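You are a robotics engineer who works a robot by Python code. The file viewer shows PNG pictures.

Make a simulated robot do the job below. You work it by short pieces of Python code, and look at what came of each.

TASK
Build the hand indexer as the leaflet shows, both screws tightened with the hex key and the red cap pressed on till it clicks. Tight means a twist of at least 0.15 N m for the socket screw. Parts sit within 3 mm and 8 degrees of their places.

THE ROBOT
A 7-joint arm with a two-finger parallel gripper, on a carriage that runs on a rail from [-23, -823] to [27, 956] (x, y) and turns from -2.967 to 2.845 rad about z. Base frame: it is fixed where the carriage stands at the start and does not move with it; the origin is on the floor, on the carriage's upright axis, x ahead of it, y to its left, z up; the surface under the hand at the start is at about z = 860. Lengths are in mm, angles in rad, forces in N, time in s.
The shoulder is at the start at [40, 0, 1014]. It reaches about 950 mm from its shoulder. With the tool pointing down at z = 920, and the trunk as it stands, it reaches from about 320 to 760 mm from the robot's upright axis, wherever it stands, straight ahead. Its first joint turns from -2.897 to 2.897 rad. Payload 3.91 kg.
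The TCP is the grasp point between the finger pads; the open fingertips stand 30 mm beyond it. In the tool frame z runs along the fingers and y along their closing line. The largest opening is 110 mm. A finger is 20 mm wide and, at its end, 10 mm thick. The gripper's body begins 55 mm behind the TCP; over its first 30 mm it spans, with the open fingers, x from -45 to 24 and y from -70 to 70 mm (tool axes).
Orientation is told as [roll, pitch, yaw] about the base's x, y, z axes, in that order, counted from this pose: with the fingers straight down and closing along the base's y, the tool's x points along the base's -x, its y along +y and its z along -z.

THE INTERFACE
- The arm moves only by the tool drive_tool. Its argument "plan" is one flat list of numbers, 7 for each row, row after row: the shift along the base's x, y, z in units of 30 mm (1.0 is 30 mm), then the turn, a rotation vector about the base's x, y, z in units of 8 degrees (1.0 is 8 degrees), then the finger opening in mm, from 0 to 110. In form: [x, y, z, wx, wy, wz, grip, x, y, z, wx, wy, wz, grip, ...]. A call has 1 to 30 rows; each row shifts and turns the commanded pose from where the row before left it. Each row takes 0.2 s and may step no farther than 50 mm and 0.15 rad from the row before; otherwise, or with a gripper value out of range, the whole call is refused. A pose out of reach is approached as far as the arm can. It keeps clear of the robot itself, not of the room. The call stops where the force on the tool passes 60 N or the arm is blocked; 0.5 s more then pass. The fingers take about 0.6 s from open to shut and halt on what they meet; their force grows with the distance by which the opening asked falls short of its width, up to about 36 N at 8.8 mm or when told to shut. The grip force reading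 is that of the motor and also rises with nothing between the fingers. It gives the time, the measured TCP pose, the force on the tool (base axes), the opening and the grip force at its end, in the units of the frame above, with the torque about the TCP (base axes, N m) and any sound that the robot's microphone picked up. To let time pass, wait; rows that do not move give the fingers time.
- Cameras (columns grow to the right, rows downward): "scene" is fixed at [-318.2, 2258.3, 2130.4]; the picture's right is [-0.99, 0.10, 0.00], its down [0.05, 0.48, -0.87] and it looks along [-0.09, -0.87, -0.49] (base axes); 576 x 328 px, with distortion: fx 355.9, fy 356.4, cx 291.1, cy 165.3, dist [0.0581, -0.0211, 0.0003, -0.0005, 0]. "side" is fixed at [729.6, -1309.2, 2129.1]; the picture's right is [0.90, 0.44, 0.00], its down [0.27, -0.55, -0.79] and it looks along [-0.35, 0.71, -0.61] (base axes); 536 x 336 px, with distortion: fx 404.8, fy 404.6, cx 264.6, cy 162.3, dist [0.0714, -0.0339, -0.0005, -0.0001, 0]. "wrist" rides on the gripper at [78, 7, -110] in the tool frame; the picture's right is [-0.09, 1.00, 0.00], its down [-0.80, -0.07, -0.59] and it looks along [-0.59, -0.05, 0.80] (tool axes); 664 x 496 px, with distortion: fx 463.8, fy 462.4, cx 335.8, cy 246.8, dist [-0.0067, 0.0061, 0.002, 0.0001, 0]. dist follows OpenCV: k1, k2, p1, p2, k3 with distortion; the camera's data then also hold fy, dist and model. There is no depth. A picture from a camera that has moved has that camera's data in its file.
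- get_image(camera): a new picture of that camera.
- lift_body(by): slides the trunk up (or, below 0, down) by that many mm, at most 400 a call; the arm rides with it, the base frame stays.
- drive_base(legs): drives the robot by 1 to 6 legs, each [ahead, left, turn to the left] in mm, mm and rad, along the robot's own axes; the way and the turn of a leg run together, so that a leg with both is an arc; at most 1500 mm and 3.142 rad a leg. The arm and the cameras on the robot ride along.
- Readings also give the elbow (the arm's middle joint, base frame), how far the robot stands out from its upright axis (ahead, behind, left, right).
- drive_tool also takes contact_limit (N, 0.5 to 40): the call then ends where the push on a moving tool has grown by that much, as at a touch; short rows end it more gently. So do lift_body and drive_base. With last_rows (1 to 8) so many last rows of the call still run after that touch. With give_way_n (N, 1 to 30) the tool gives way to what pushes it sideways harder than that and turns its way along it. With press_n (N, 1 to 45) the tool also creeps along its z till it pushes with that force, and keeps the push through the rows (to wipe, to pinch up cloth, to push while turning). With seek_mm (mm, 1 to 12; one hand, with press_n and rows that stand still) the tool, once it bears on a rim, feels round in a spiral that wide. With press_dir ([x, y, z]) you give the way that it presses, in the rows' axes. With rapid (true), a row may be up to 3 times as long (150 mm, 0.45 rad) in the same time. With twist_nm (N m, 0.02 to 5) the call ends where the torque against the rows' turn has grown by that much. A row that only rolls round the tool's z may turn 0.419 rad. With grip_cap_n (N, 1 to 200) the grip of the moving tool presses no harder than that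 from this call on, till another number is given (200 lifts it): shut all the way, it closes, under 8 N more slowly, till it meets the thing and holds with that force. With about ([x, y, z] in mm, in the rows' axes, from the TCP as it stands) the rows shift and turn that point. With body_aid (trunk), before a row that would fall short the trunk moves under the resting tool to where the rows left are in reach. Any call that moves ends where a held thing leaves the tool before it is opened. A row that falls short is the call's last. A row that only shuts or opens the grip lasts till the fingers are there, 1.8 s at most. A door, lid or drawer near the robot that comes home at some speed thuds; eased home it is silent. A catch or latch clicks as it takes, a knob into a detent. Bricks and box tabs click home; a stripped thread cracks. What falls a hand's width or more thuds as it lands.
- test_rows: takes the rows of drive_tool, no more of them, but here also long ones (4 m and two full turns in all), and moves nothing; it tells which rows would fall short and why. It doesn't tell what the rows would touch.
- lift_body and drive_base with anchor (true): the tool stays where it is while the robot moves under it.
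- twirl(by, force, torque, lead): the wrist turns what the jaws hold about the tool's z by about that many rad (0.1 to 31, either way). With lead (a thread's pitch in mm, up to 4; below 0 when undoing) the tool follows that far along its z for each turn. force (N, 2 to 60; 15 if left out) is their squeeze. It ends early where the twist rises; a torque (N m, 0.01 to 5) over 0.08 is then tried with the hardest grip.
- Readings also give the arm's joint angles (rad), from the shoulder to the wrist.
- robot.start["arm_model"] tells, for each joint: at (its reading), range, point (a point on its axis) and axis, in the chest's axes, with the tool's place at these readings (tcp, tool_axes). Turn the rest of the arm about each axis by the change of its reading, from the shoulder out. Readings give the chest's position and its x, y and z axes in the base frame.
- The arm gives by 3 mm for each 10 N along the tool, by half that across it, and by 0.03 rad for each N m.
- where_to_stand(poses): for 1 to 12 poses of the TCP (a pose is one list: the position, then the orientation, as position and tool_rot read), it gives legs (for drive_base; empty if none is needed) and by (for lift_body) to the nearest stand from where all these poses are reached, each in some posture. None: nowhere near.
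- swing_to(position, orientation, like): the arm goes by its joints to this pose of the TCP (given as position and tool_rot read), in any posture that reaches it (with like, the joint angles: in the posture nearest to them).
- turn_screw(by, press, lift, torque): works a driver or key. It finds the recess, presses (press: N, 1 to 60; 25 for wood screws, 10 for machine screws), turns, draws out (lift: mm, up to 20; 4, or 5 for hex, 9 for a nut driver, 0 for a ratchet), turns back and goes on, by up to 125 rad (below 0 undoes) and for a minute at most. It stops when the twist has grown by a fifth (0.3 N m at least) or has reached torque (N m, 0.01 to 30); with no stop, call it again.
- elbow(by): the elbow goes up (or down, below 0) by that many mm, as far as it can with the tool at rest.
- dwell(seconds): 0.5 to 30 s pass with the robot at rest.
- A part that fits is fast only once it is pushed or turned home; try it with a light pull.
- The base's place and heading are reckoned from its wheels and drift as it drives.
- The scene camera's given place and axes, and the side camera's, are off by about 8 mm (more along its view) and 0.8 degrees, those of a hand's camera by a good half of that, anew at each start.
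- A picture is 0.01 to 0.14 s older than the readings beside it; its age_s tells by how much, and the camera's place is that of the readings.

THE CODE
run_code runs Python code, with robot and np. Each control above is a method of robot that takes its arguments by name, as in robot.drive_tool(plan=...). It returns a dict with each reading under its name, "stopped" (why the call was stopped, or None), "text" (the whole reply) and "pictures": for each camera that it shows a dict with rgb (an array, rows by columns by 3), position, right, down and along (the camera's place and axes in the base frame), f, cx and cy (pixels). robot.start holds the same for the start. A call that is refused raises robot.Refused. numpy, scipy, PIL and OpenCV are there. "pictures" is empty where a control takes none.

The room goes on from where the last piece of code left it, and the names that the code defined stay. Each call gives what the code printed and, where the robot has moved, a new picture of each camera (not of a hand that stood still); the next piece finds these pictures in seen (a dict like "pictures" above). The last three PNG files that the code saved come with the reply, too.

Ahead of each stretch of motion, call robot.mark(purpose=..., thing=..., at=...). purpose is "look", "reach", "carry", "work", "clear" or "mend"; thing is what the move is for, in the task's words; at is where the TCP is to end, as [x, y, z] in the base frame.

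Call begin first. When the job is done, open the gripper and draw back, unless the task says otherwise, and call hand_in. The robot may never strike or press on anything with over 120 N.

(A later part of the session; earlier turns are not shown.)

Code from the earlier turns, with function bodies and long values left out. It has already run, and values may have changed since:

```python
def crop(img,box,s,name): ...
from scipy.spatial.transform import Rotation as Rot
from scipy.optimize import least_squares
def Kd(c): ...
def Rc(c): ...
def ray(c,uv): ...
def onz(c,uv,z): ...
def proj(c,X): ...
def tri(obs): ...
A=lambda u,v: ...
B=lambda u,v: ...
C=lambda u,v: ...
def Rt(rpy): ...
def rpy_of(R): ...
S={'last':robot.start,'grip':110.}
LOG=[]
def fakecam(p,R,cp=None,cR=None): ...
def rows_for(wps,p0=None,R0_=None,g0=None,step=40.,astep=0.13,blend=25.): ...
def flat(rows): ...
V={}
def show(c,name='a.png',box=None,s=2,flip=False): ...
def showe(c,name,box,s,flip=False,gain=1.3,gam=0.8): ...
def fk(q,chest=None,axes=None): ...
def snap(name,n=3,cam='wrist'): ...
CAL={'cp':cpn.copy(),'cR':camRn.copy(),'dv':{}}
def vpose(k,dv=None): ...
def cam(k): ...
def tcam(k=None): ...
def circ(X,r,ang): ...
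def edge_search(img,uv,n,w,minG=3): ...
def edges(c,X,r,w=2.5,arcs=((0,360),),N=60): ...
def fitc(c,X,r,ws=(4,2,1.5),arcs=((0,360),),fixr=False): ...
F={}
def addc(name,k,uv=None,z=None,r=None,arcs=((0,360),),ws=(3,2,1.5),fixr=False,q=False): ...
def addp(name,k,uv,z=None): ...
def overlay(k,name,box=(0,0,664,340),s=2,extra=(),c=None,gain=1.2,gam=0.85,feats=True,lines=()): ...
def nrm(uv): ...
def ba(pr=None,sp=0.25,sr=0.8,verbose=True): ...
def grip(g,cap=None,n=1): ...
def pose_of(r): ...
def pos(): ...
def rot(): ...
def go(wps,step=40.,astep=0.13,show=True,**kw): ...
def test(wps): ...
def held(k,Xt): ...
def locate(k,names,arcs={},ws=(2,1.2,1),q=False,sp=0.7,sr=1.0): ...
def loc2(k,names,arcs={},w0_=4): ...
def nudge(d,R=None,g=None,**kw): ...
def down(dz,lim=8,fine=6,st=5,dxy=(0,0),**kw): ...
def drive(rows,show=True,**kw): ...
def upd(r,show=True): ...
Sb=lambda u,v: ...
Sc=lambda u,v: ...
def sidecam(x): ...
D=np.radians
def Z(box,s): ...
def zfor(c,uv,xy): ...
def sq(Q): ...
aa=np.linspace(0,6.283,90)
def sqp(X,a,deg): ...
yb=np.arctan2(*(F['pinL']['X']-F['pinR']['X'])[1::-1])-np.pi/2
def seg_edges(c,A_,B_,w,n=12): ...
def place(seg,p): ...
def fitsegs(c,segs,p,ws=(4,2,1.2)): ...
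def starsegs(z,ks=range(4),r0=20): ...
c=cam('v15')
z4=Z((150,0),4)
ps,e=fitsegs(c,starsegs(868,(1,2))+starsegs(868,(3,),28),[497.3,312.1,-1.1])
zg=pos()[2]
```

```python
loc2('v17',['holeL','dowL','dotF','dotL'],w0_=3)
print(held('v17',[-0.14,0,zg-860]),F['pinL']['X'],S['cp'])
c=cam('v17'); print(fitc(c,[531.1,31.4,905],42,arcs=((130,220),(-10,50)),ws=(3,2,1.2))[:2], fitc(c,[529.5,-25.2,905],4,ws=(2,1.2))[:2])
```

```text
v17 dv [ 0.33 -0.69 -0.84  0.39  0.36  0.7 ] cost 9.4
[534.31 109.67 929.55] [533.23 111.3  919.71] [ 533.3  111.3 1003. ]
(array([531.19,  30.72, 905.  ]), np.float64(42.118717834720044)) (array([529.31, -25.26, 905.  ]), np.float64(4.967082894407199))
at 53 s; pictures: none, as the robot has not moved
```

```python
r=nudge([-0.7,1.2,-7],step=10)
snap('v18'); loc2('v18',['holeL','dowL','dotL'],w0_=3)
h=held('v18',[-0.14,0,zg-860]); e=F['pinL']['X']-h; print(h,e)
if np.linalg.norm(e[:2])<1.0:
    r=down(29,10,fine=14,dxy=e[:2]*0.6); print('bottom z',pos()[2]-(zg-860))
```

```text
t 53.4 p [532.56 110.78 997.03] rpy(mrad) [ -1.   0. -26.] F [-0.7, -1.0, -5.9] T [0.03, -0.02, 0.01] gap 19.7 gf 36.1 stop None {}
v18 dv [ 0.25  0.2  -0.88  0.53  0.19  1.35] cost 8.7
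[532.91 110.94 922.97] [ 0.31  0.35 -3.26]
t 56.8 p [532.65 112.08 970.22] rpy(mrad) [ -2.   3. -25.] F [0.0, -0.5, -5.4] T [0.02, -0.03, -0.01] gap 19.7 gf 35.8 stop stopped in row 13: the force on the tool changed by as much as was asked; the commanded pose now lies on the row's line, as far along as the tool got {}
bottom z 897.0425133363493
at 57 s; pictures: scene, wrist, side
```

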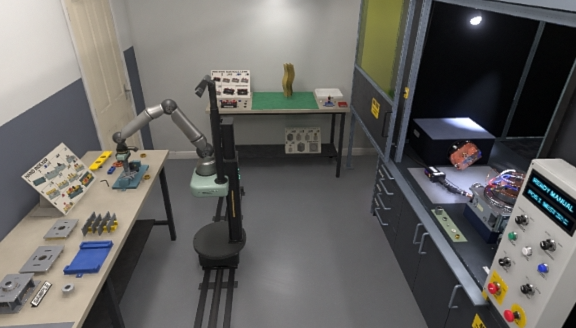

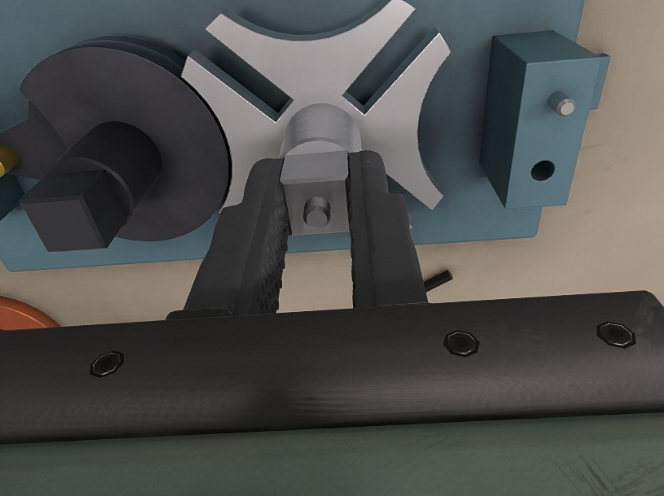

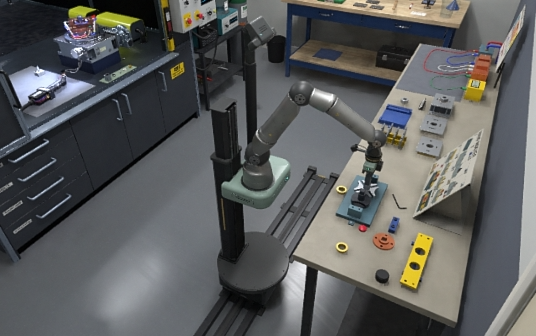

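```python
snap('v19')
overlay('v1','a.png',(105,250,275,325),8,feats=False,gain=1.0,gam=1)
overlay('v2','b.png',(220,235,664,320),3.5,feats=False)
overlay('leaf','c.png',(0,15,60,85),12,feats=False,gain=1.0,gam=1)
def Rl(th,yaw,az=0): return Rot.from_rotvec(D(-th)*np.array([-np.sin(D(az)),np.cos(D(az)),0])).as_matrix()@Rt([0,0,D(yaw)])
for th in (10,12,14,16):
    R=Rl(th,-94,-4); p=np.array([806.5,-171,872])-30*R[:,2]
    print(th,end=' ');test([([533,111,1020],None,None),(p-60*R[:,2],R,None),(p,R,None)])
```

```text
10 would fall short: row 4, 5 (row 4: the arm is stretched; short by 8.0 mm and 0.035 rad; the last pose is in reach with the trunk moved by 100.0 mm; with body_aid the robot looks for a place from which the rows are in reach)
12 every row is in reach
14 every row is in reach
16 every row is in reach
at 57 s; pictures: scene, wrist, side, a.png, b.png, c.png
```

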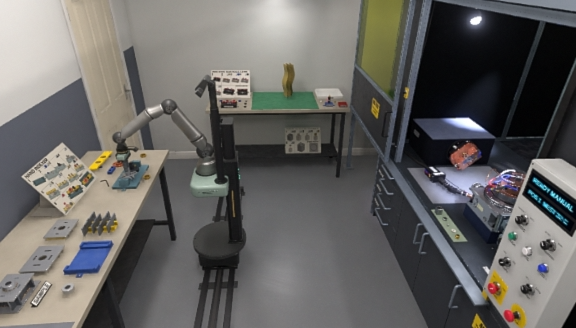

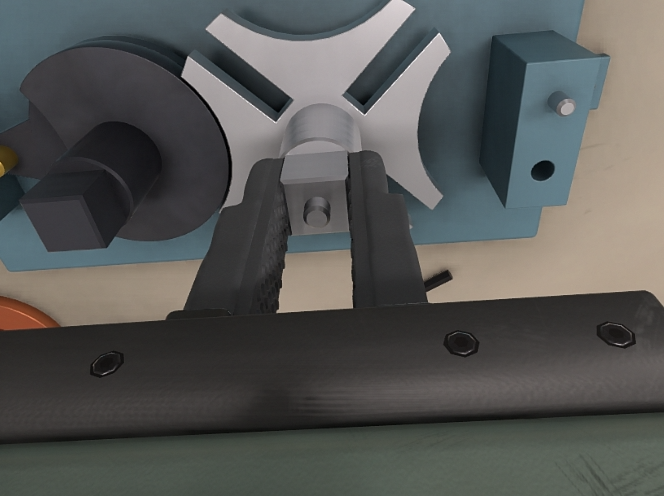

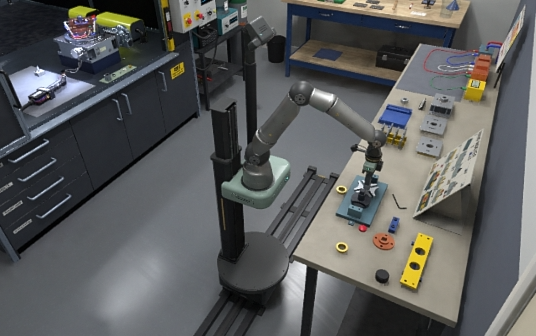

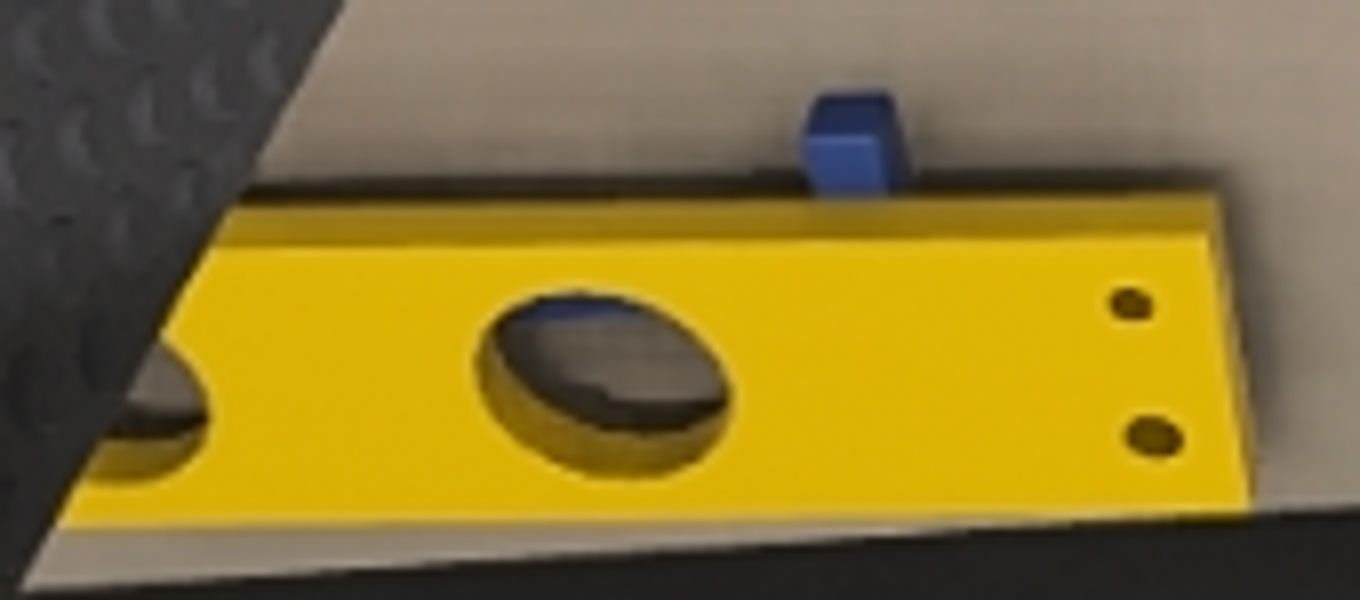

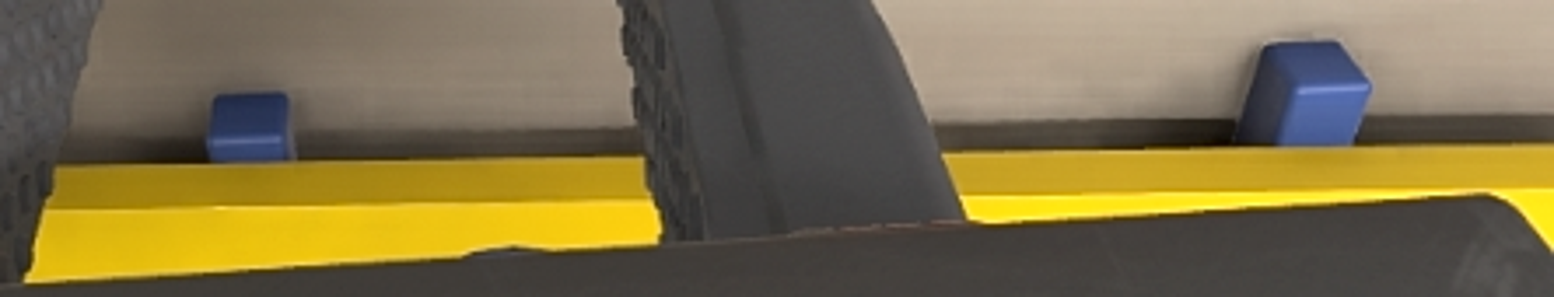

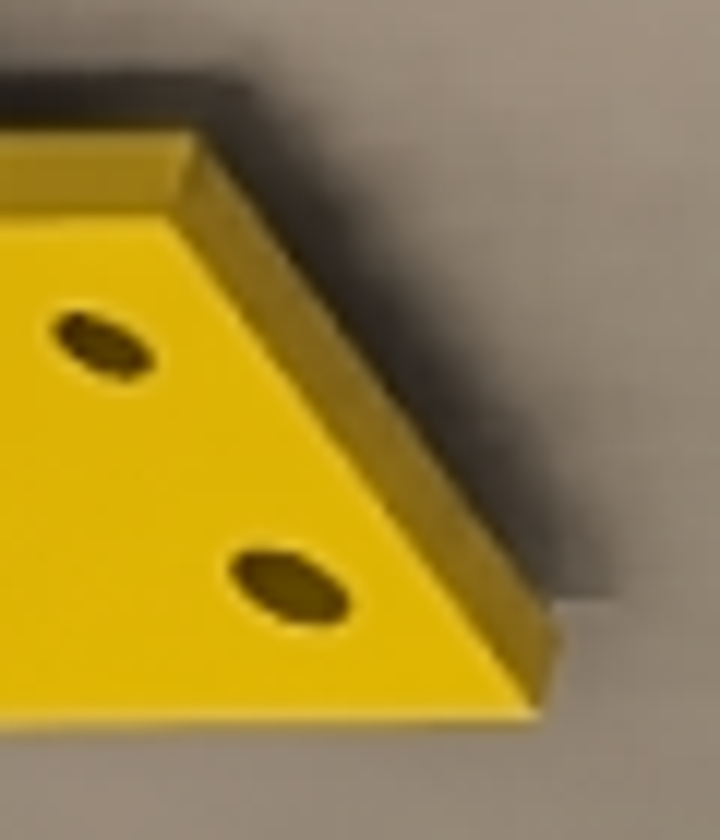

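```python
za=Z((105,250),8); zb=Z((220,235),3.5); zc=Z((0,15),12)
c1,c2,cl,c0=cam('v1'),cam('v2'),cam('leaf'),cam('v0')
for n,a,b in [('dowhole',(1131,304),(104,346)),('scrhole',(1155,436),(290,587)),('corner top',(1207,234),(166,215)),('corner bot',(1218,192),(197,130)),('far top',(1251,510),(543,716))]:
    print(n,tri([(c1,za(a)),(cl,zc(b))]))
for z in (880,882,884):
    print(z,'edge v2',onz(c2,zb([(50,209),(1550,188)]),z)[:,:2].ravel(),'v1',onz(c1,za([(212,248),(1207,234),(1251,510),(60,529)]),z)[:,:2].ravel(), fitc(c1,onz(c1,za((604,385)),z),20)[:2])
for z in (870,872,874): print(z,'bot edge v2',onz(c2,zb([(55,167),(1550,144)]),z)[:,:2].ravel())
print('battens',onz(c2,zb([(213,95),(290,92),(1262,44),(1342,41)]),860)[:,:2].ravel(),onz(c2,zb([(207,130),(285,127),(1295,88),(1372,85)]),872)[:,:2].ravel())
```

```text
dowhole (array([799.67, -45.  , 881.95]), [array([0. , 0.2]), array([-0.1, -0.2])])
scrhole (array([825.85, -46.58, 882.51]), [array([0. , 0.2]), array([-0.1, -0.2])])
corner top (array([787.5 , -31.27, 881.67]), [array([0. , 0.2]), array([-0.1, -0.2])])
corner bot (array([787.5 , -31.  , 872.02]), [array([0. , 0.1]), array([-0.1, -0.2])])
far top (array([843.64, -35.23, 881.38]), [array([0. , 0.1]), array([-0.1, -0.2])])
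880 edge v2 [ 771.94 -273.97  787.76  -55.27] v1 [ 778.22 -178.37  788.63  -31.74  844.71  -35.62  832.23 -222.19] (array([ 810.5 , -128.79,  880.  ]), np.float64(19.120381856257048))
882 edge v2 [ 770.19 -273.23  785.83  -57.  ] v1 [ 776.62 -177.07  786.98  -31.14  842.8   -35.    830.38 -220.68] (array([ 808.75, -127.72,  882.  ]), np.float64(19.028671257046433))
884 edge v2 [ 768.43 -272.5   783.89  -58.73] v1 [ 775.03 -175.76  785.34  -30.53  840.89  -34.38  828.53 -219.16] (array([ 807.01, -126.66,  884.  ]), np.float64(18.936960751796683))
870 bot edge v2 [ 772.34 -275.05  788.28  -49.54]
872 bot edge v2 [ 770.67 -274.34  786.44  -51.24]
874 bot edge v2 [ 769.01 -273.62  784.6   -52.93]
battens [ 768.47 -251.13  768.98 -239.2   773.09  -91.24  773.59  -79.25] [ 765.65 -250.46  766.14 -238.92  772.15  -91.79  772.58  -80.75]
at 57 s; pictures: none, as the robot has not moved
```

```python
robot.mark(purpose='clear',thing='star wheel',at=[533,111,1050])
grip(40)
z0=S['last']['chest position'][2]
r=upd(robot.lift_body(by=80)); S['cp']=S['cp']+[0,0,r['chest position'][2]-z0]; print(r['chest position'],r['chest axes'],S['cp'])
snap('v20')
Rb=Rl(11.5,-94.1,-4.1); Bc=np.array([805.9,-167.6,877.]); pb=Bc-23.5*Rb[:,2]; print(pb)
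wp=[([740,-140,1010],Rl(11.5,-85,-4.1),76),(pb-60*Rb[:,2],Rb,76)]
test(wp+[(pb,Rb,None)])
overlay('v20','a.png',extra=[F[n]['X'] for n in F],gain=1.2)
```

```text
t 57.3 p [533.05 112.12 970.95] rpy(mrad) [ -2.   2. -25.] F [0.5, -0.2, -0.1] T [0.0, -0.01, 0.02] gap 40.0 gf 0.0 stop None {'mean force': [-0.28, -0.08, -1.64]}
t 58.9 p [ 533.22  112.29 1049.96] rpy(mrad) [ -2.   1. -25.] F [0.0, -0.1, 0.5] T [0.0, -0.02, 0.02] gap 40.0 gf 0.1 stop None {}
[1.0, 0.2, 1095.5] [[1.0, 0.0, 0.0001], [0.0, 1.0, 0.0], [-0.0001, 0.0, 1.0]] [ 532.79  112.71 1051.22]
[ 801.23 -167.27  900.03]
every row is in reach
at 59 s; pictures: scene, wrist, side, a.png
```

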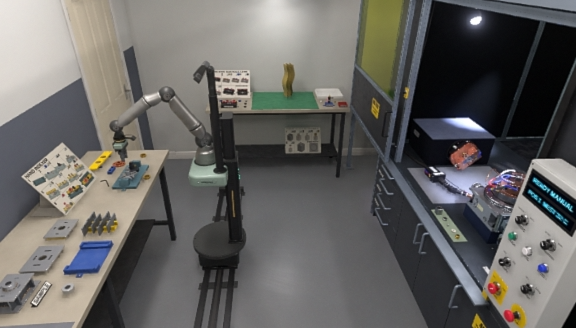

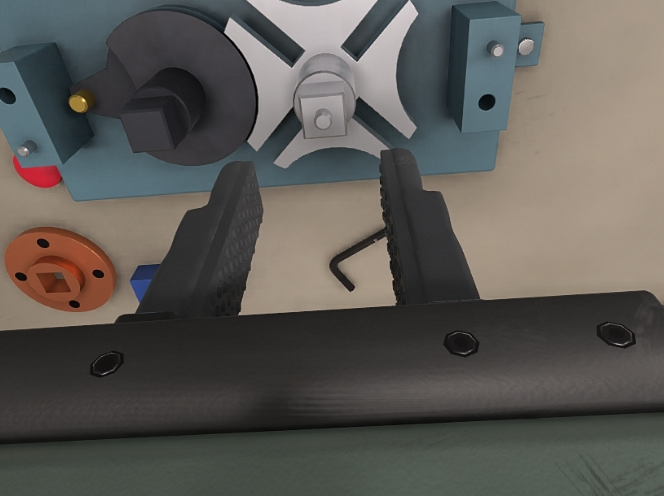

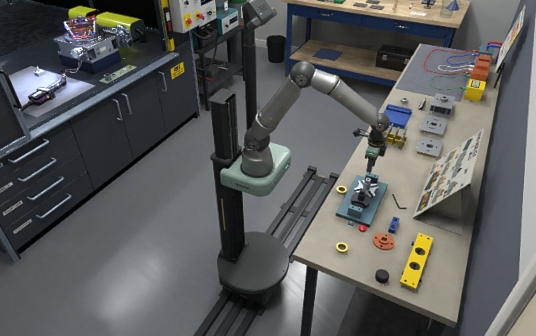

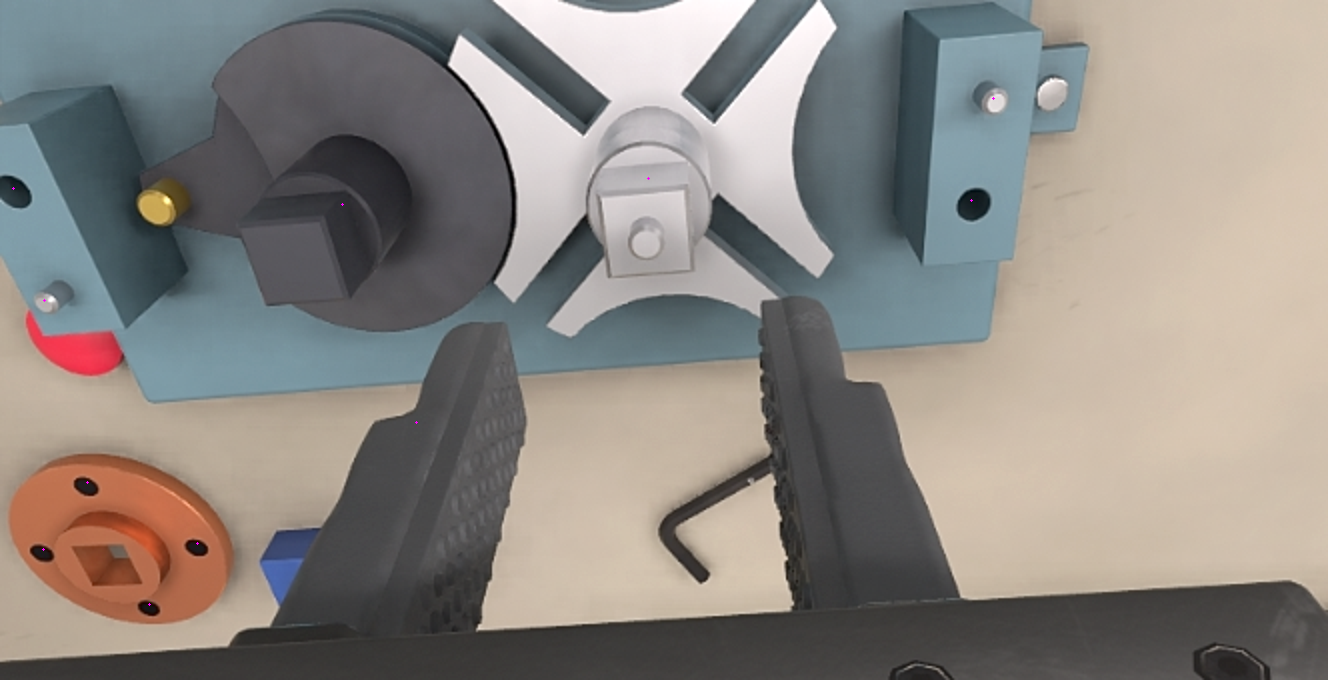

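```python
for l in LOG[-12:]: print(l['time'],l['chest position'],l['trunk travel left (down, up)'],l['position'],fk(l['joint angles'],l['chest position'],l['chest axes'])[0]-l['position'],l['robot x, y, heading'])
loc2('v20',['holeL','dowL','dowR','dotF','dotL','dotR','dotB'],w0_=3)
```

```text
36.9 [-0.1, -0.2, 1014.4] [-459.0, 131.0] [522.8, 442.6, 943.0] [ 0.27 -1.21  0.11] [0.5, -3.1, 0.004]
41.6 [0.2, -0.1, 1014.4] [-459.0, 131.0] [530.7, 31.2, 1011.4] [ 0.63 -0.31  0.84] [0.5, -3.1, 0.004]
45.0 [0.1, -0.1, 1014.3] [-459.0, 131.0] [530.9, 32.0, 970.9] [ 0.05 -2.21  0.11] [0.5, -3.1, 0.004]
45.6 [-0.2, -0.1, 1014.5] [-459.0, 131.0] [530.4, 32.0, 971.9] [-0.22 -2.68 -0.62] [0.5, -3.1, 0.004]
48.1 [-0.2, -0.2, 1014.4] [-459.0, 131.0] [495.5, 310.5, 990.1] [ 1.   -0.15  0.26] [0.5, -3.1, 0.004]
49.5 [-0.2, -0.1, 1014.4] [-459.0, 131.0] [498.0, 314.3, 933.8] [-1.22 -0.99 -0.95] [0.5, -3.1, 0.004]
50.1 [-0.2, -0.1, 1014.4] [-459.0, 131.0] [498.0, 314.5, 933.8] [-1.22 -1.19 -0.95] [0.5, -3.1, 0.004]
52.8 [-0.1, -0.1, 1014.4] [-459.0, 131.0] [533.5, 110.5, 1003.0] [ 0.71 -0.11  0.89] [0.5, -3.1, 0.004]
53.4 [-0.1, -0.1, 1014.4] [-459.0, 131.0] [531.9, 110.0, 995.8] [1.01 1.2  1.89] [0.5, -3.1, 0.004]
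56.8 [0.0, -0.0, 1014.3] [-459.0, 131.0] [532.8, 112.1, 970.7] [-0.22 -0.03 -0.73] [0.5, -3.1, 0.004]
57.3 [-0.2, -0.1, 1014.5] [-459.0, 131.0] [532.9, 112.1, 970.9] [0.22 0.04 0.08] [0.5, -3.1, 0.004]
58.9 [1.0, 0.2, 1095.5] [-539.0, 51.0] [532.5, 112.0, 1050.0] [ 1.11  0.44 -0.06] [0.5, -3.1, 0.004]
v20 dv [-0.52 -0.41 -1.08  1.26  1.18  0.85] cost 15.2
at 59 s; pictures: none, as the robot has not moved
```

```python
def pose_of(r):
    ch=[-0.15,-0.1,1014.4+131-r['trunk travel left (down, up)'][1]]
    p,R=fk(r['joint angles'],ch,np.eye(3))
    R2=Rt(r['tool_rot']); p2=np.array(r['position'],float)
    return p2*0.22+p*0.78, Rot.from_matrix([R,R2]).mean(weights=[0.6,0.4]).as_matrix()
for k in V: V[k].pop('pp',None)
S['cp']=np.array([532.8,111.9,1050.2])
loc2('v19',['holeL','dowL'],w0_=3)
ba(['pinL','pinR','holeR','holeL','dowR','dowL'],sp=0.5,sr=1.0)
for k in CAL['dv']: print(k,CAL['dv'][k])
robot.mark(purpose='reach',thing='yellow bridge',at=[801,-167,900])
r=go(wp,astep=0.14); print(r['joint angles'],S['cp'],1000*rpy_of(S['cR']))
snap('v21')
def bridge_pts(p,z):
    ex=[place(circ([0,s*40,z],19,aa),p) for s in (1,-1)]; ln=[place([[28,y,z] for y in np.linspace(-135,135,10)],p),place([[-28,y,z] for y in np.linspace(-135,135,10)],p)]
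    return ex,ln
ex,ln=bridge_pts([805.9,-167.6,-4.1],882); overlay('v21','a.png',extra=ex,lines=ln,gain=1,gam=1)
```

```text
v19 dv [ 0.7  -0.55  0.02 -0.02 -0.12 -0.01] cost 3.0
cam [-4.95  5.29  2.41  1.55  6.11  0.56  9.7   0.67] sd [0.38 0.2  0.61 1.05 1.38 0.89] cost 144.2
  v18 [-0.02  0.14 -0.86  0.15  0.05  1.24]
  v19 [ 0.62 -0.38  0.2   0.01 -0.23 -0.09]
  v20 [ 0.12 -0.07  0.05  0.54  0.57  0.27]
 big res {('cR', 'v1'): np.float64(0.53)}
  pinR [530.96  31.49 919.66] 4.99 [0.37 0.2  0.66]
  pinL [533.07 111.4  919.98] 5.04 [0.38 0.19 0.67]
  holeR [516.71 -50.06 921.46] 4.27 [0.38 0.23 0.68]
  holeL [547.51 193.12 921.21] 4.28 [0.4  0.22 0.69]
  dowL [520.53 193.82 930.42] 2.02 [0.39 0.23 0.69]
  dowR [543.61 -50.78 930.81] 2.03 [0.38 0.22 0.66]
v0 [-0.09 -0.01  0.03  0.12  0.27 -0.36]
v1 [-0.03  0.45  0.89 -0.32 -0.98  0.03]
v2 [ 0.02  0.42 -0.34  0.08  0.13  0.17]
v3 [-0.02 -0.17  0.05 -0.01 -0.08 -0.11]
v4 [-0.09 -0.53  0.08 -0.85 -0.09 -0.95]
v5 [-0.17  0.66  0.35  0.37  0.83 -0.19]
v6 [-0.23 -0.04  0.44  0.11  0.03 -0.31]
v7 [-0.09 -0.7  -0.06 -0.07  0.1   0.02]
v8 [ 0.07  0.31  0.24  0.05 -0.04 -0.31]
v10 [-0.29  0.39  0.34 -0.68 -1.47  0.33]
v14 [ 0.04 -0.01 -0.8   0.57  0.91 -0.22]
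v15 [ 0.05  0.1   0.03  0.   -0.09  0.03]
v17 [ 0.13 -0.57 -0.64 -0.2   0.29  0.39]
v18 [-0.02  0.14 -0.86  0.15  0.05  1.24]
v20 [ 0.12 -0.07  0.05  0.54  0.57  0.27]
v19 [ 0.62 -0.38  0.2   0.01 -0.23 -0.09]
t 62.4 p [ 789.69 -167.14  958.16] rpy(mrad) [  204.     4. -1650.] F [-0.8, -0.1, 0.0] T [0.0, -0.03, 0.01] gap 76.3 gf 0.0 stop None {}
[0.14, 1.208, -0.314, 0.59, 0.354, 1.173, 1.318] [ 789.3  -166.41  958.82] [  200.71     0.   -1642.35]
at 62 s; pictures: scene, wrist, side, a.png
```

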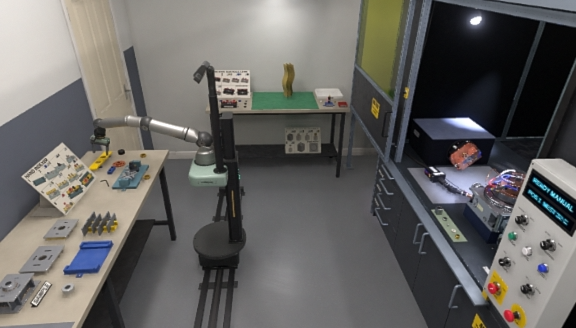

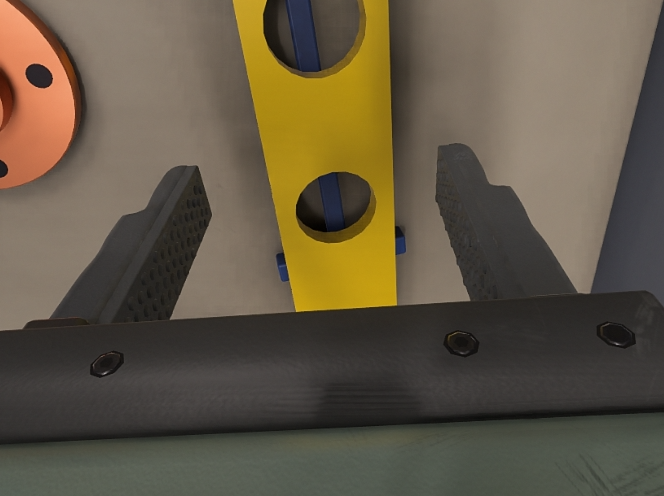

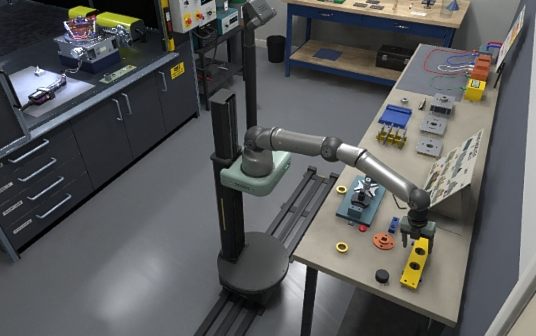

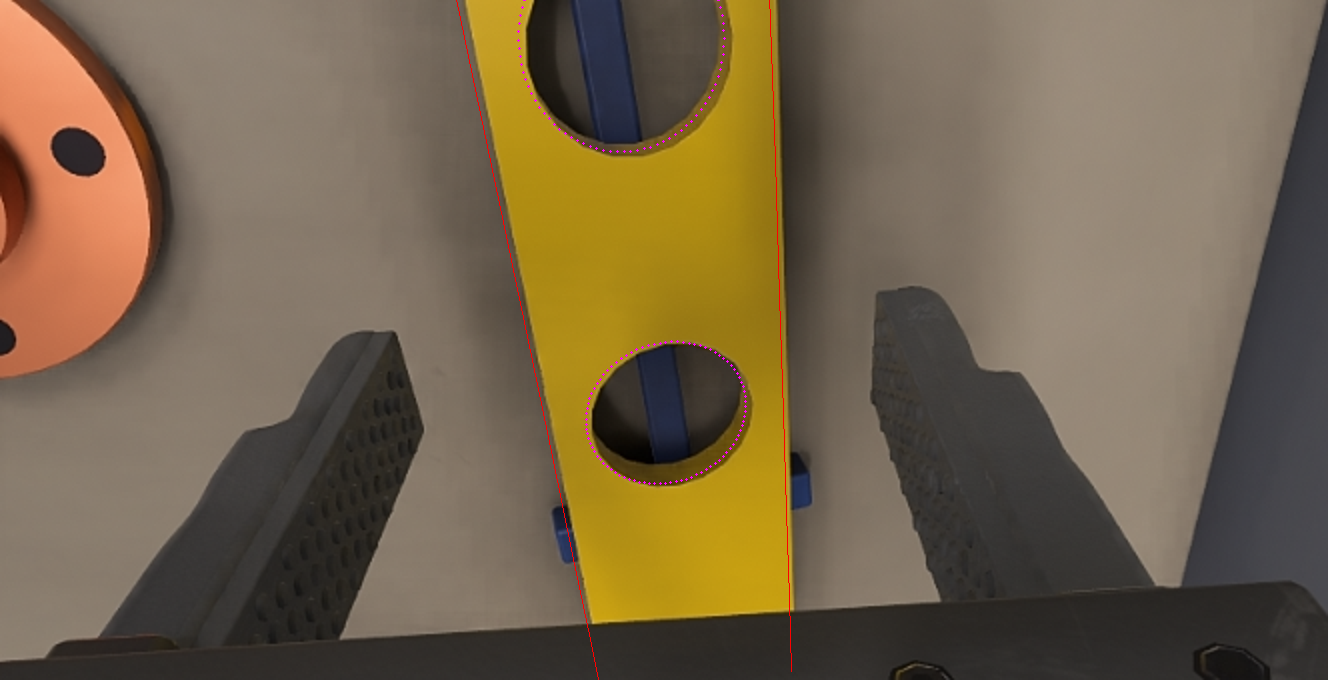

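```python
def relcam(c,p,R):
    d=dict(c); d['position']=R.T@(c['position']-p); M=R.T@Rc(c); d['right'],d['down'],d['along']=M.T; return d
def fit6(c,p,R,circles,segs,ws=(5,3,1.5,1.2),prior=(5,5,5,100,100,100)):
    """object pose (p,R); circles: (X,r,arcs) and segs horizontal in the object's frame"""
    p0,R0_=np.array(p,float),R.copy(); x=np.zeros(6)
    P_=lambda x:(p0+R0_@x[:3],R0_@Rot.from_rotvec(x[3:]/1000).as_matrix())
    for w in ws:
        co=relcam(c,*P_(x)); Ec=[edges(co,np.array(X,float),r,w,arcs,N=90) for X,r,arcs in circles]; Es=[seg_edges(co,np.array(a,float),np.array(b,float),w,20) for a,b in segs]
        def f(x,parts=False):
            co=relcam(c,*P_(x)); out=[]
            for (X,r,_),e in zip(circles,Ec): out.append(np.linalg.norm((onz(co,e,X[2])-X)[:,:2],axis=1)-r if len(e) else np.zeros(0))
            for (a,b),e in zip(segs,Es):
                a=np.array(a,float);d=(b-a)/np.linalg.norm(b-a); out.append((onz(co,e,a[2])-a)@np.array([-d[1],d[0],0]) if len(e) else np.zeros(0))
            return out if parts else np.r_[np.concatenate(out)/0.5,x/np.array(prior)]
        x=least_squares(lambda x:(lambda v:np.r_[np.sign(v[:-6])*np.sqrt(2*0.09*(np.sqrt(1+v[:-6]**2/0.09)-1)),v[-6:]])(f(x)),x,method='lm').x
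    return (*P_(x),[(len(o),round(float(np.median(o)),2),round(float(np.std(o)),2)) for o in f(x,True) if len(o)])
def eul(R): return Rot.from_matrix(R).as_euler('xyz',degrees=True)
Rz=lambda d:Rot.from_euler('z',d,degrees=True).as_matrix()
c=cam('v21')
pB,RB,res=fit6(c,[807,-168,882],Rz(-4.1),[([0,40,0],19,((170,370),)),([0,-40,0],19,((0,360),))],[([28,-100,0],[28,50,0]),([-28,-100,0],[-28,50,0])])
print(pB,eul(RB),res)
pB,RB,res=fit6(c,[807,-168,882],Rz(-4.1),[([0,40,0],19,((170,370),)),([0,-40,0],19,((0,360),))],[([28,-100,0],[28,50,0]),([-28,-100,0],[-28,50,0])],prior=(5,5,.5,2,2,100))
print(pB,eul(RB),res)
```

```text
[ 807.01 -168.72  881.76] [ 0.13 -0.91 -4.12] [(49, 0.11, 0.13), (88, 0.15, 0.15), (20, 0.08, 0.07), (20, -0.06, 0.09)]
[ 807.06 -168.64  881.86] [ 0.03 -0.01 -4.12] [(49, 0.17, 0.13), (88, 0.17, 0.15), (20, 0.04, 0.06), (20, -0.04, 0.07)]
at 62 s; pictures: none, as the robot has not moved
```

```python
Rb=Rl(11.2,-93.8,-4.1); Bc=np.array([806.8,-168.3,877.]); pb=Bc-23.3*Rb[:,2]
test([(pb,Rb,None)])
r=go([(pb-22*Rb[:,2],Rb,69)],step=25)
r=go([(pb,Rb,69)],step=5,contact_limit=10)
print(pb,r['joint angles'])
snap('v22'); c=cam('v22')
BC=[([0,40,0],19.15,((200,340),)),([0,-40,0],19.15,((0,180),))]; BS=[([28,18,0],[28,45,0]),([-28,18,0],[-28,45,0])]
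pB,RB,res=fit6(c,[807,-168.6,882],Rz(-4.1),BC,BS,prior=(5,5,2,2,2,100)); print(pB,eul(RB),res)
p_,R_=vpose('v22'); print('plate mid in tool',R_.T@(pB-[0,0,5]-p_))
ex,ln=bridge_pts([pB[0],pB[1],eul(RB)[2]],pB[2]); overlay('v22','a.png',extra=ex,lines=ln,gain=1,gam=1)
```

```text
every row is in reach
t 63.6 p [ 796.97 -168.36  920.4 ] rpy(mrad) [  196.     1. -1642.] F [0.1, 0.0, 0.5] T [0.02, -0.02, -0.02] gap 69.4 gf 0.1 stop None {}
t 65.3 p [ 801.12 -168.39  897.81] rpy(mrad) [  197.     3. -1643.] F [0.4, 0.5, -0.6] T [-0.02, -0.01, 0.0] gap 69.4 gf 0.1 stop None {}
[ 802.29 -167.98  899.86] [0.168, 1.379, -0.305, 0.4, 0.354, 1.19, 1.342]
[ 806.18 -167.69  879.52] [ 0.04 -0.01 -4.12] [(35, 0.07, 0.08), (44, 0.08, 0.08), (20, -0.03, 0.03), (20, 0.01, 0.04)]
plate mid in tool [ 0.99  0.35 23.82]
at 65 s; pictures: scene, wrist, side, a.png
```

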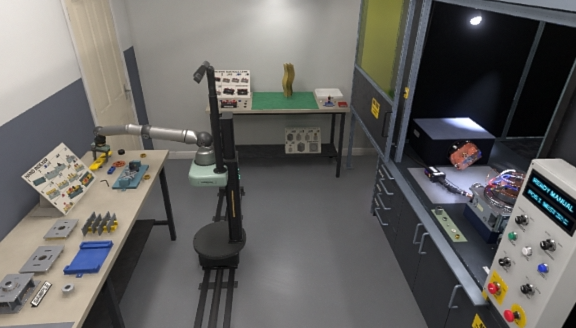

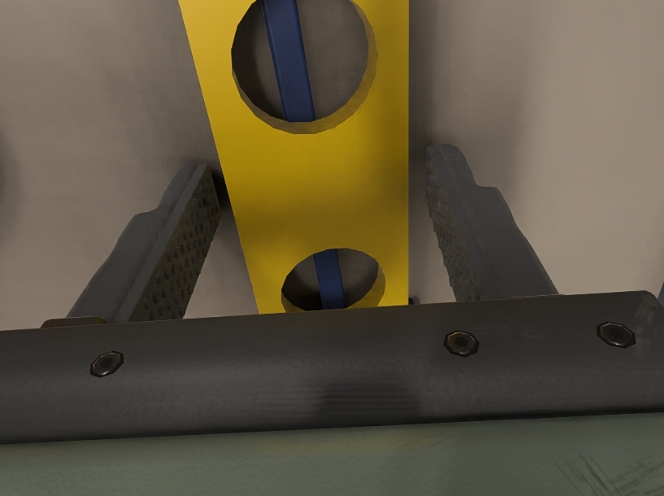

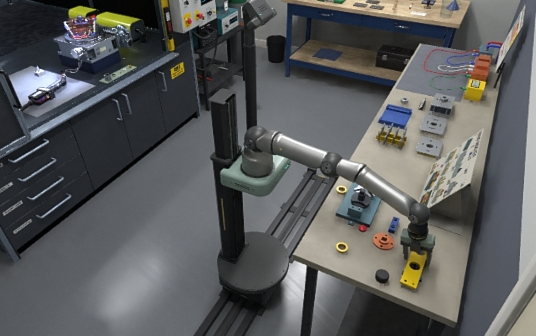

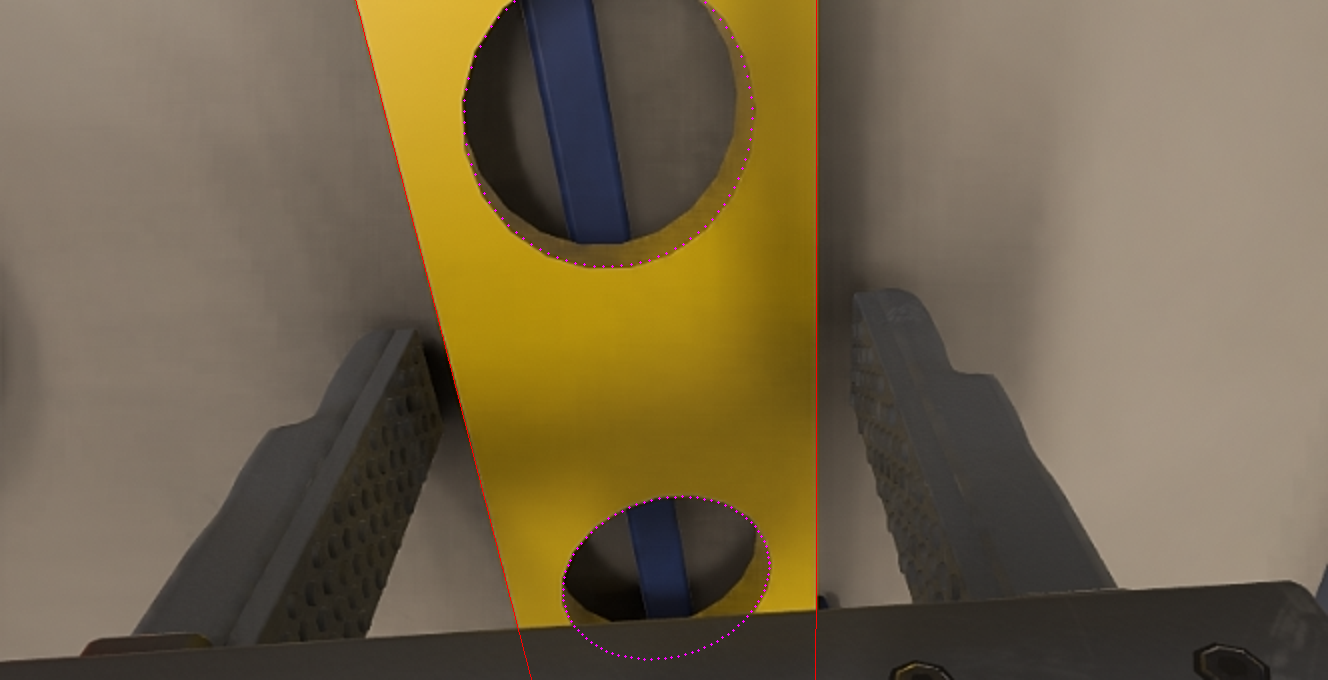

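```python
pBt=R_.T@(pB-p_); RBt=R_.T@RB
def inhand(k,pBt,RBt):
    a,b,res=fit6(tcam(k),pBt,RBt,BC,BS,prior=(5,5,5,60,60,60)); print(k,a,eul(b@np.linalg.inv(RBt0)),res); return a,b
RBt0=RBt.copy(); inhand('v22',pBt,RBt)
grip(0); snap('v23'); inhand('v23',pBt,RBt)
robot.mark(purpose='carry',thing='yellow bridge',at=[527.5,71,950])
r=go([(S['cp']+[-1,0,12],None,0),(S['cp']+[-12,1,45],None,0)],step=12)
snap('v24'); pBt,RBt=inhand('v24',pBt,RBt)
```

```text
v22 [ 0.94  1.32 19.  ] [-0.1   0.31  0.02] [(35, -0.01, 0.08), (44, 0.02, 0.09), (20, -0.01, 0.02), (20, -0.02, 0.04)]
t 66.3 p [ 801.52 -169.15  898.43] rpy(mrad) [  201.     1. -1643.] F [-0.6, 0.4, 0.0] T [-0.28, 0.12, -0.07] gap 56.2 gf 35.2 stop None {'mean force': [-0.07, 0.19, 0.06]}
v23 [ 0.75  0.84 18.19] [-0.07  0.27 -0.02] [(35, -0.0, 0.08), (45, 0.0, 0.1), (20, 0.0, 0.01), (20, -0.0, 0.05)]
t 68.0 p [ 789.01 -167.2   943.47] rpy(mrad) [  199.     1. -1641.] F [-0.3, 0.2, -2.9] T [0.02, 0.03, -0.02] gap 56.2 gf 35.6 stop None {}
v24 [ 0.78  0.84 18.14] [-0.1   0.2  -0.03] [(34, 0.01, 0.12), (43, 0.02, 0.13), (20, 0.01, 0.01), (20, 0.0, 0.06)]
at 68 s; pictures: scene, wrist, side
```

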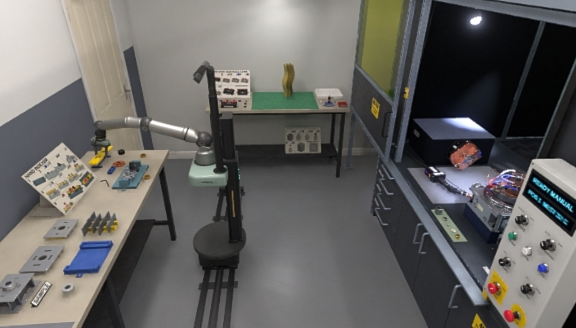

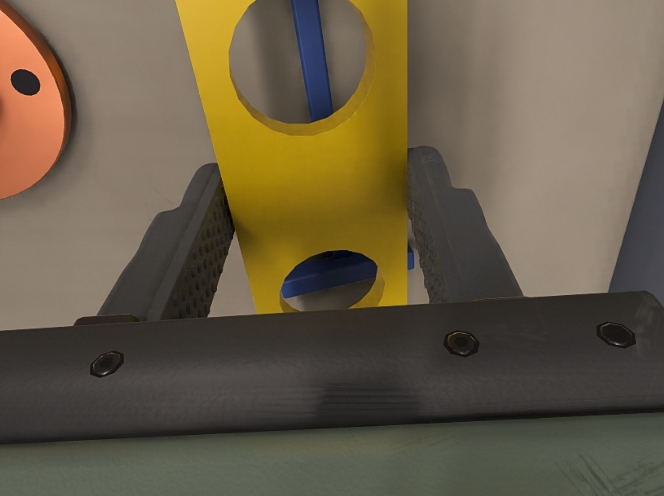

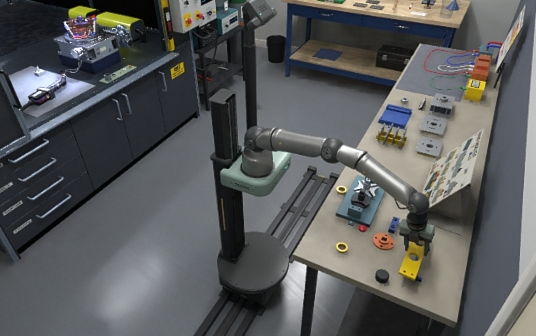

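```python
RBt=Rot.from_matrix([RBt,RBt0]).mean().as_matrix()
def tool_for(pO,RO,pt,Rt_): R=RO@Rt_.T; return np.array(pO)-R@pt,R
ctr=(F['dowL']['X']+F['dowR']['X'])[:2]/2; HB=-1.6; print(ctr)
pT,RT=tool_for([ctr[0],ctr[1],982],Rz(HB),pBt,RBt); print(pT,rpy_of(RT))
wp=[([740,-160,990],None,0),([640,-70,1025],RT,0),([545,55,1022],None,0),(pT,RT,0)]
test(wp+[(pT-[0,0,50],None,None)])
r=go(wp,step=35)
snap('v25'); a,b=inhand('v25',pBt,RBt)
overlay('v25','a.png',(200,0,440,320),4,extra=[circ(np.r_[F['pinL']['X'][:2],962.5],3,aa[::4]),circ(np.r_[F['pinL']['X'][:2],938],15,aa),circ(np.r_[F['pinR']['X'][:2],937],15,aa)],lines=[sqp(np.r_[F['pinL']['X'][:2],956],18.2,-1.5),sqp(np.r_[F['pinR']['X'][:2],956],18.2,-1.7)],gain=1.2)
p_,R_=vpose('v25'); print(p_+R_@a,eul(R_@b))
```

```text
[532.07  71.52]
[527.69  70.86 999.63] [ 0.2  0.  -1.6]
every row is in reach
t 71.3 p [526.9   71.32 998.5 ] rpy(mrad) [  194.     1. -1601.] F [-0.1, 0.0, -3.3] T [0.02, 0.02, 0.02] gap 56.2 gf 36.0 stop None {}
v25 [ 0.74  0.85 18.21] [-0.13  0.19 -0.03] [(35, 0.01, 0.1), (45, 0.01, 0.1), (20, 0.01, 0.01), (20, -0.01, 0.06)]
[531.27  71.95 980.79] [ 0.13  0.01 -1.68]
at 71 s; pictures: scene, wrist, side, a.png
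```

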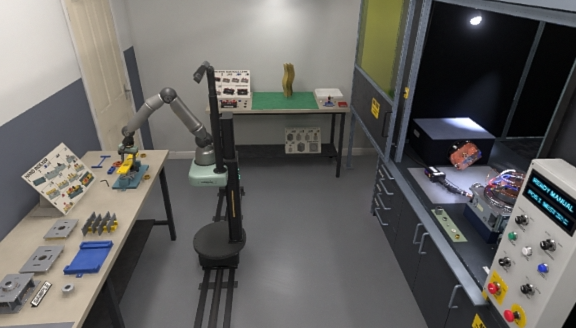

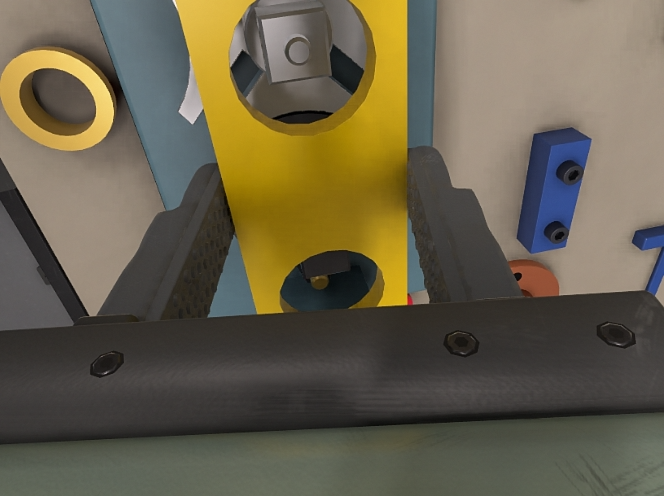

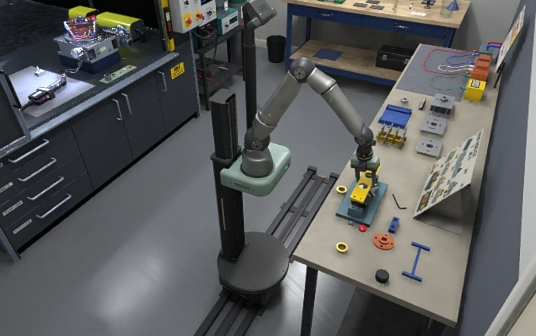

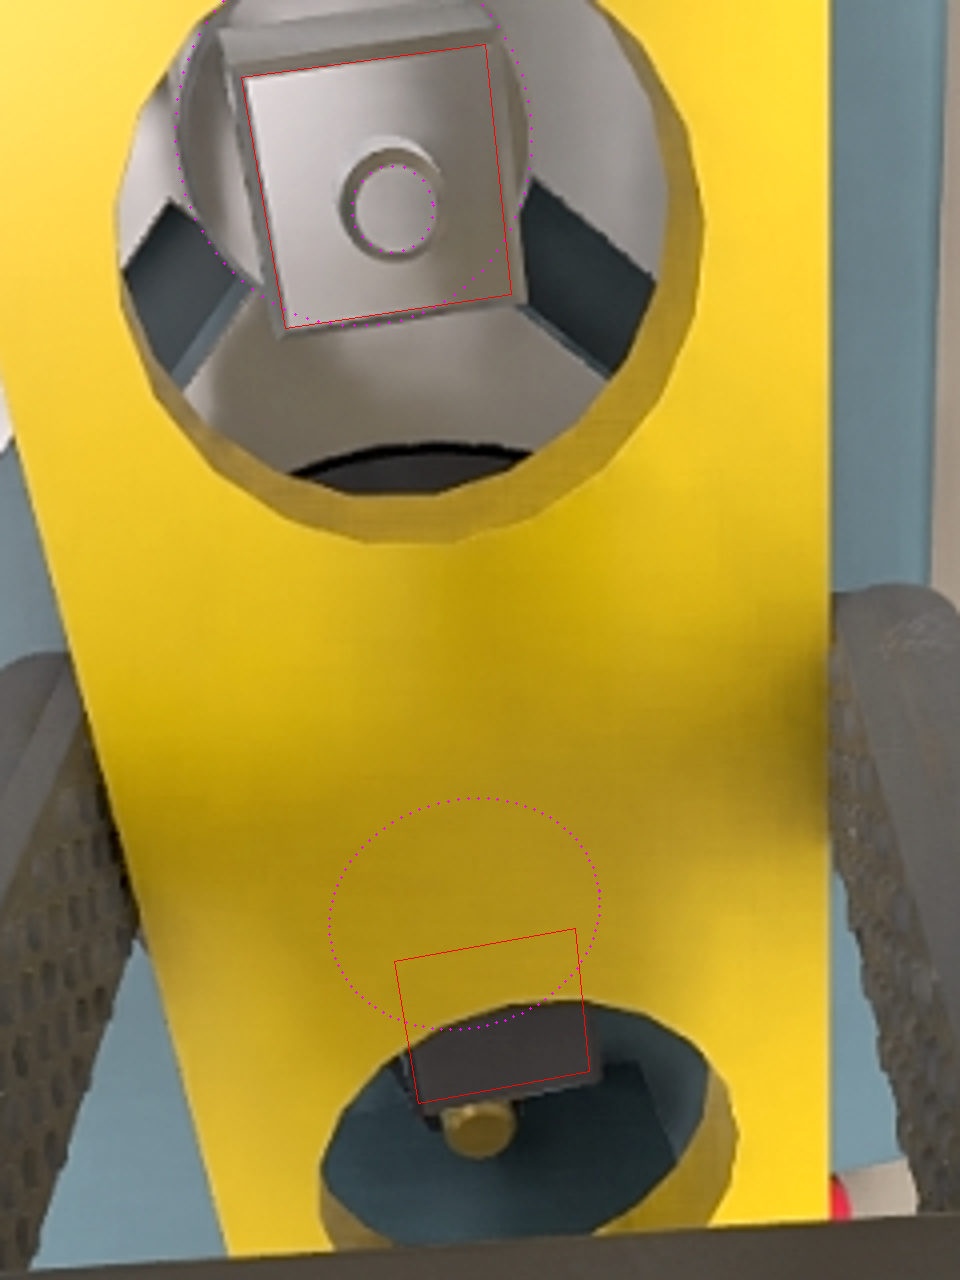

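```python
pBt=a
addc('stud','v20',C(646,242),962.5,3,ws=(1.2,1,1)); addc('stud','v19',ws=(1.5,1,1)); addc('stud','v25',ws=(1.5,1,1))
r=nudge([0.4,-0.3,-37],step=12)
snap('v26'); a,b=inhand('v26',pBt,RBt)
ba(['stud','pinL'],sp=0.5,sr=1.0,verbose=False)
loc2('v26',['stud'],w0_=1.5)
overlay('v26','a.png',(200,0,440,320),4,extra=[circ(np.r_[F['pinL']['X'][:2],938],15,aa),circ(np.r_[F['pinR']['X'][:2],937],15,aa)],lines=[sqp(np.r_[F['pinL']['X'][:2],956],18.2,-1.5),sqp(np.r_[F['pinR']['X'][:2],956],18.2,-1.7)],gain=1.2)
p_,R_=vpose('v26'); print(p_+R_@pBt,eul(R_@RBt))
```

```text
stud v20 [533.19 111.45 962.5 ] 3.02 59 0.08
stud v19 [533.5  111.36 962.5 ] 3.03 48 0.15
stud v25 [533.28 111.41 962.5 ] 3.03 60 0.11
t 73.0 p [527.8   69.56 962.21] rpy(mrad) [  194.     2. -1603.] F [-0.6, -0.5, -3.1] T [-0.01, 0.03, 0.0] gap 56.2 gf 35.6 stop None {}
v26 [ 0.69  0.85 18.25] [-0.06  0.25  0.  ] [(35, -0.0, 0.08), (45, 0.02, 0.1), (20, 0.02, 0.04), (20, -0.01, 0.04)]
  pinL [533.19 111.38 919.81] 5.04 [0.32 0.18 0.59]
  stud [532.96 111.5  963.32] 3.0 [0.35 0.19 0.72]
v26 dv [-0.46  0.28 -0.04 -0.01  0.    0.04] cost 1.5
[531.72  70.48 944.47] [ 0.09  0.08 -1.77]
at 73 s; pictures: scene, wrist, side, a.png
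```

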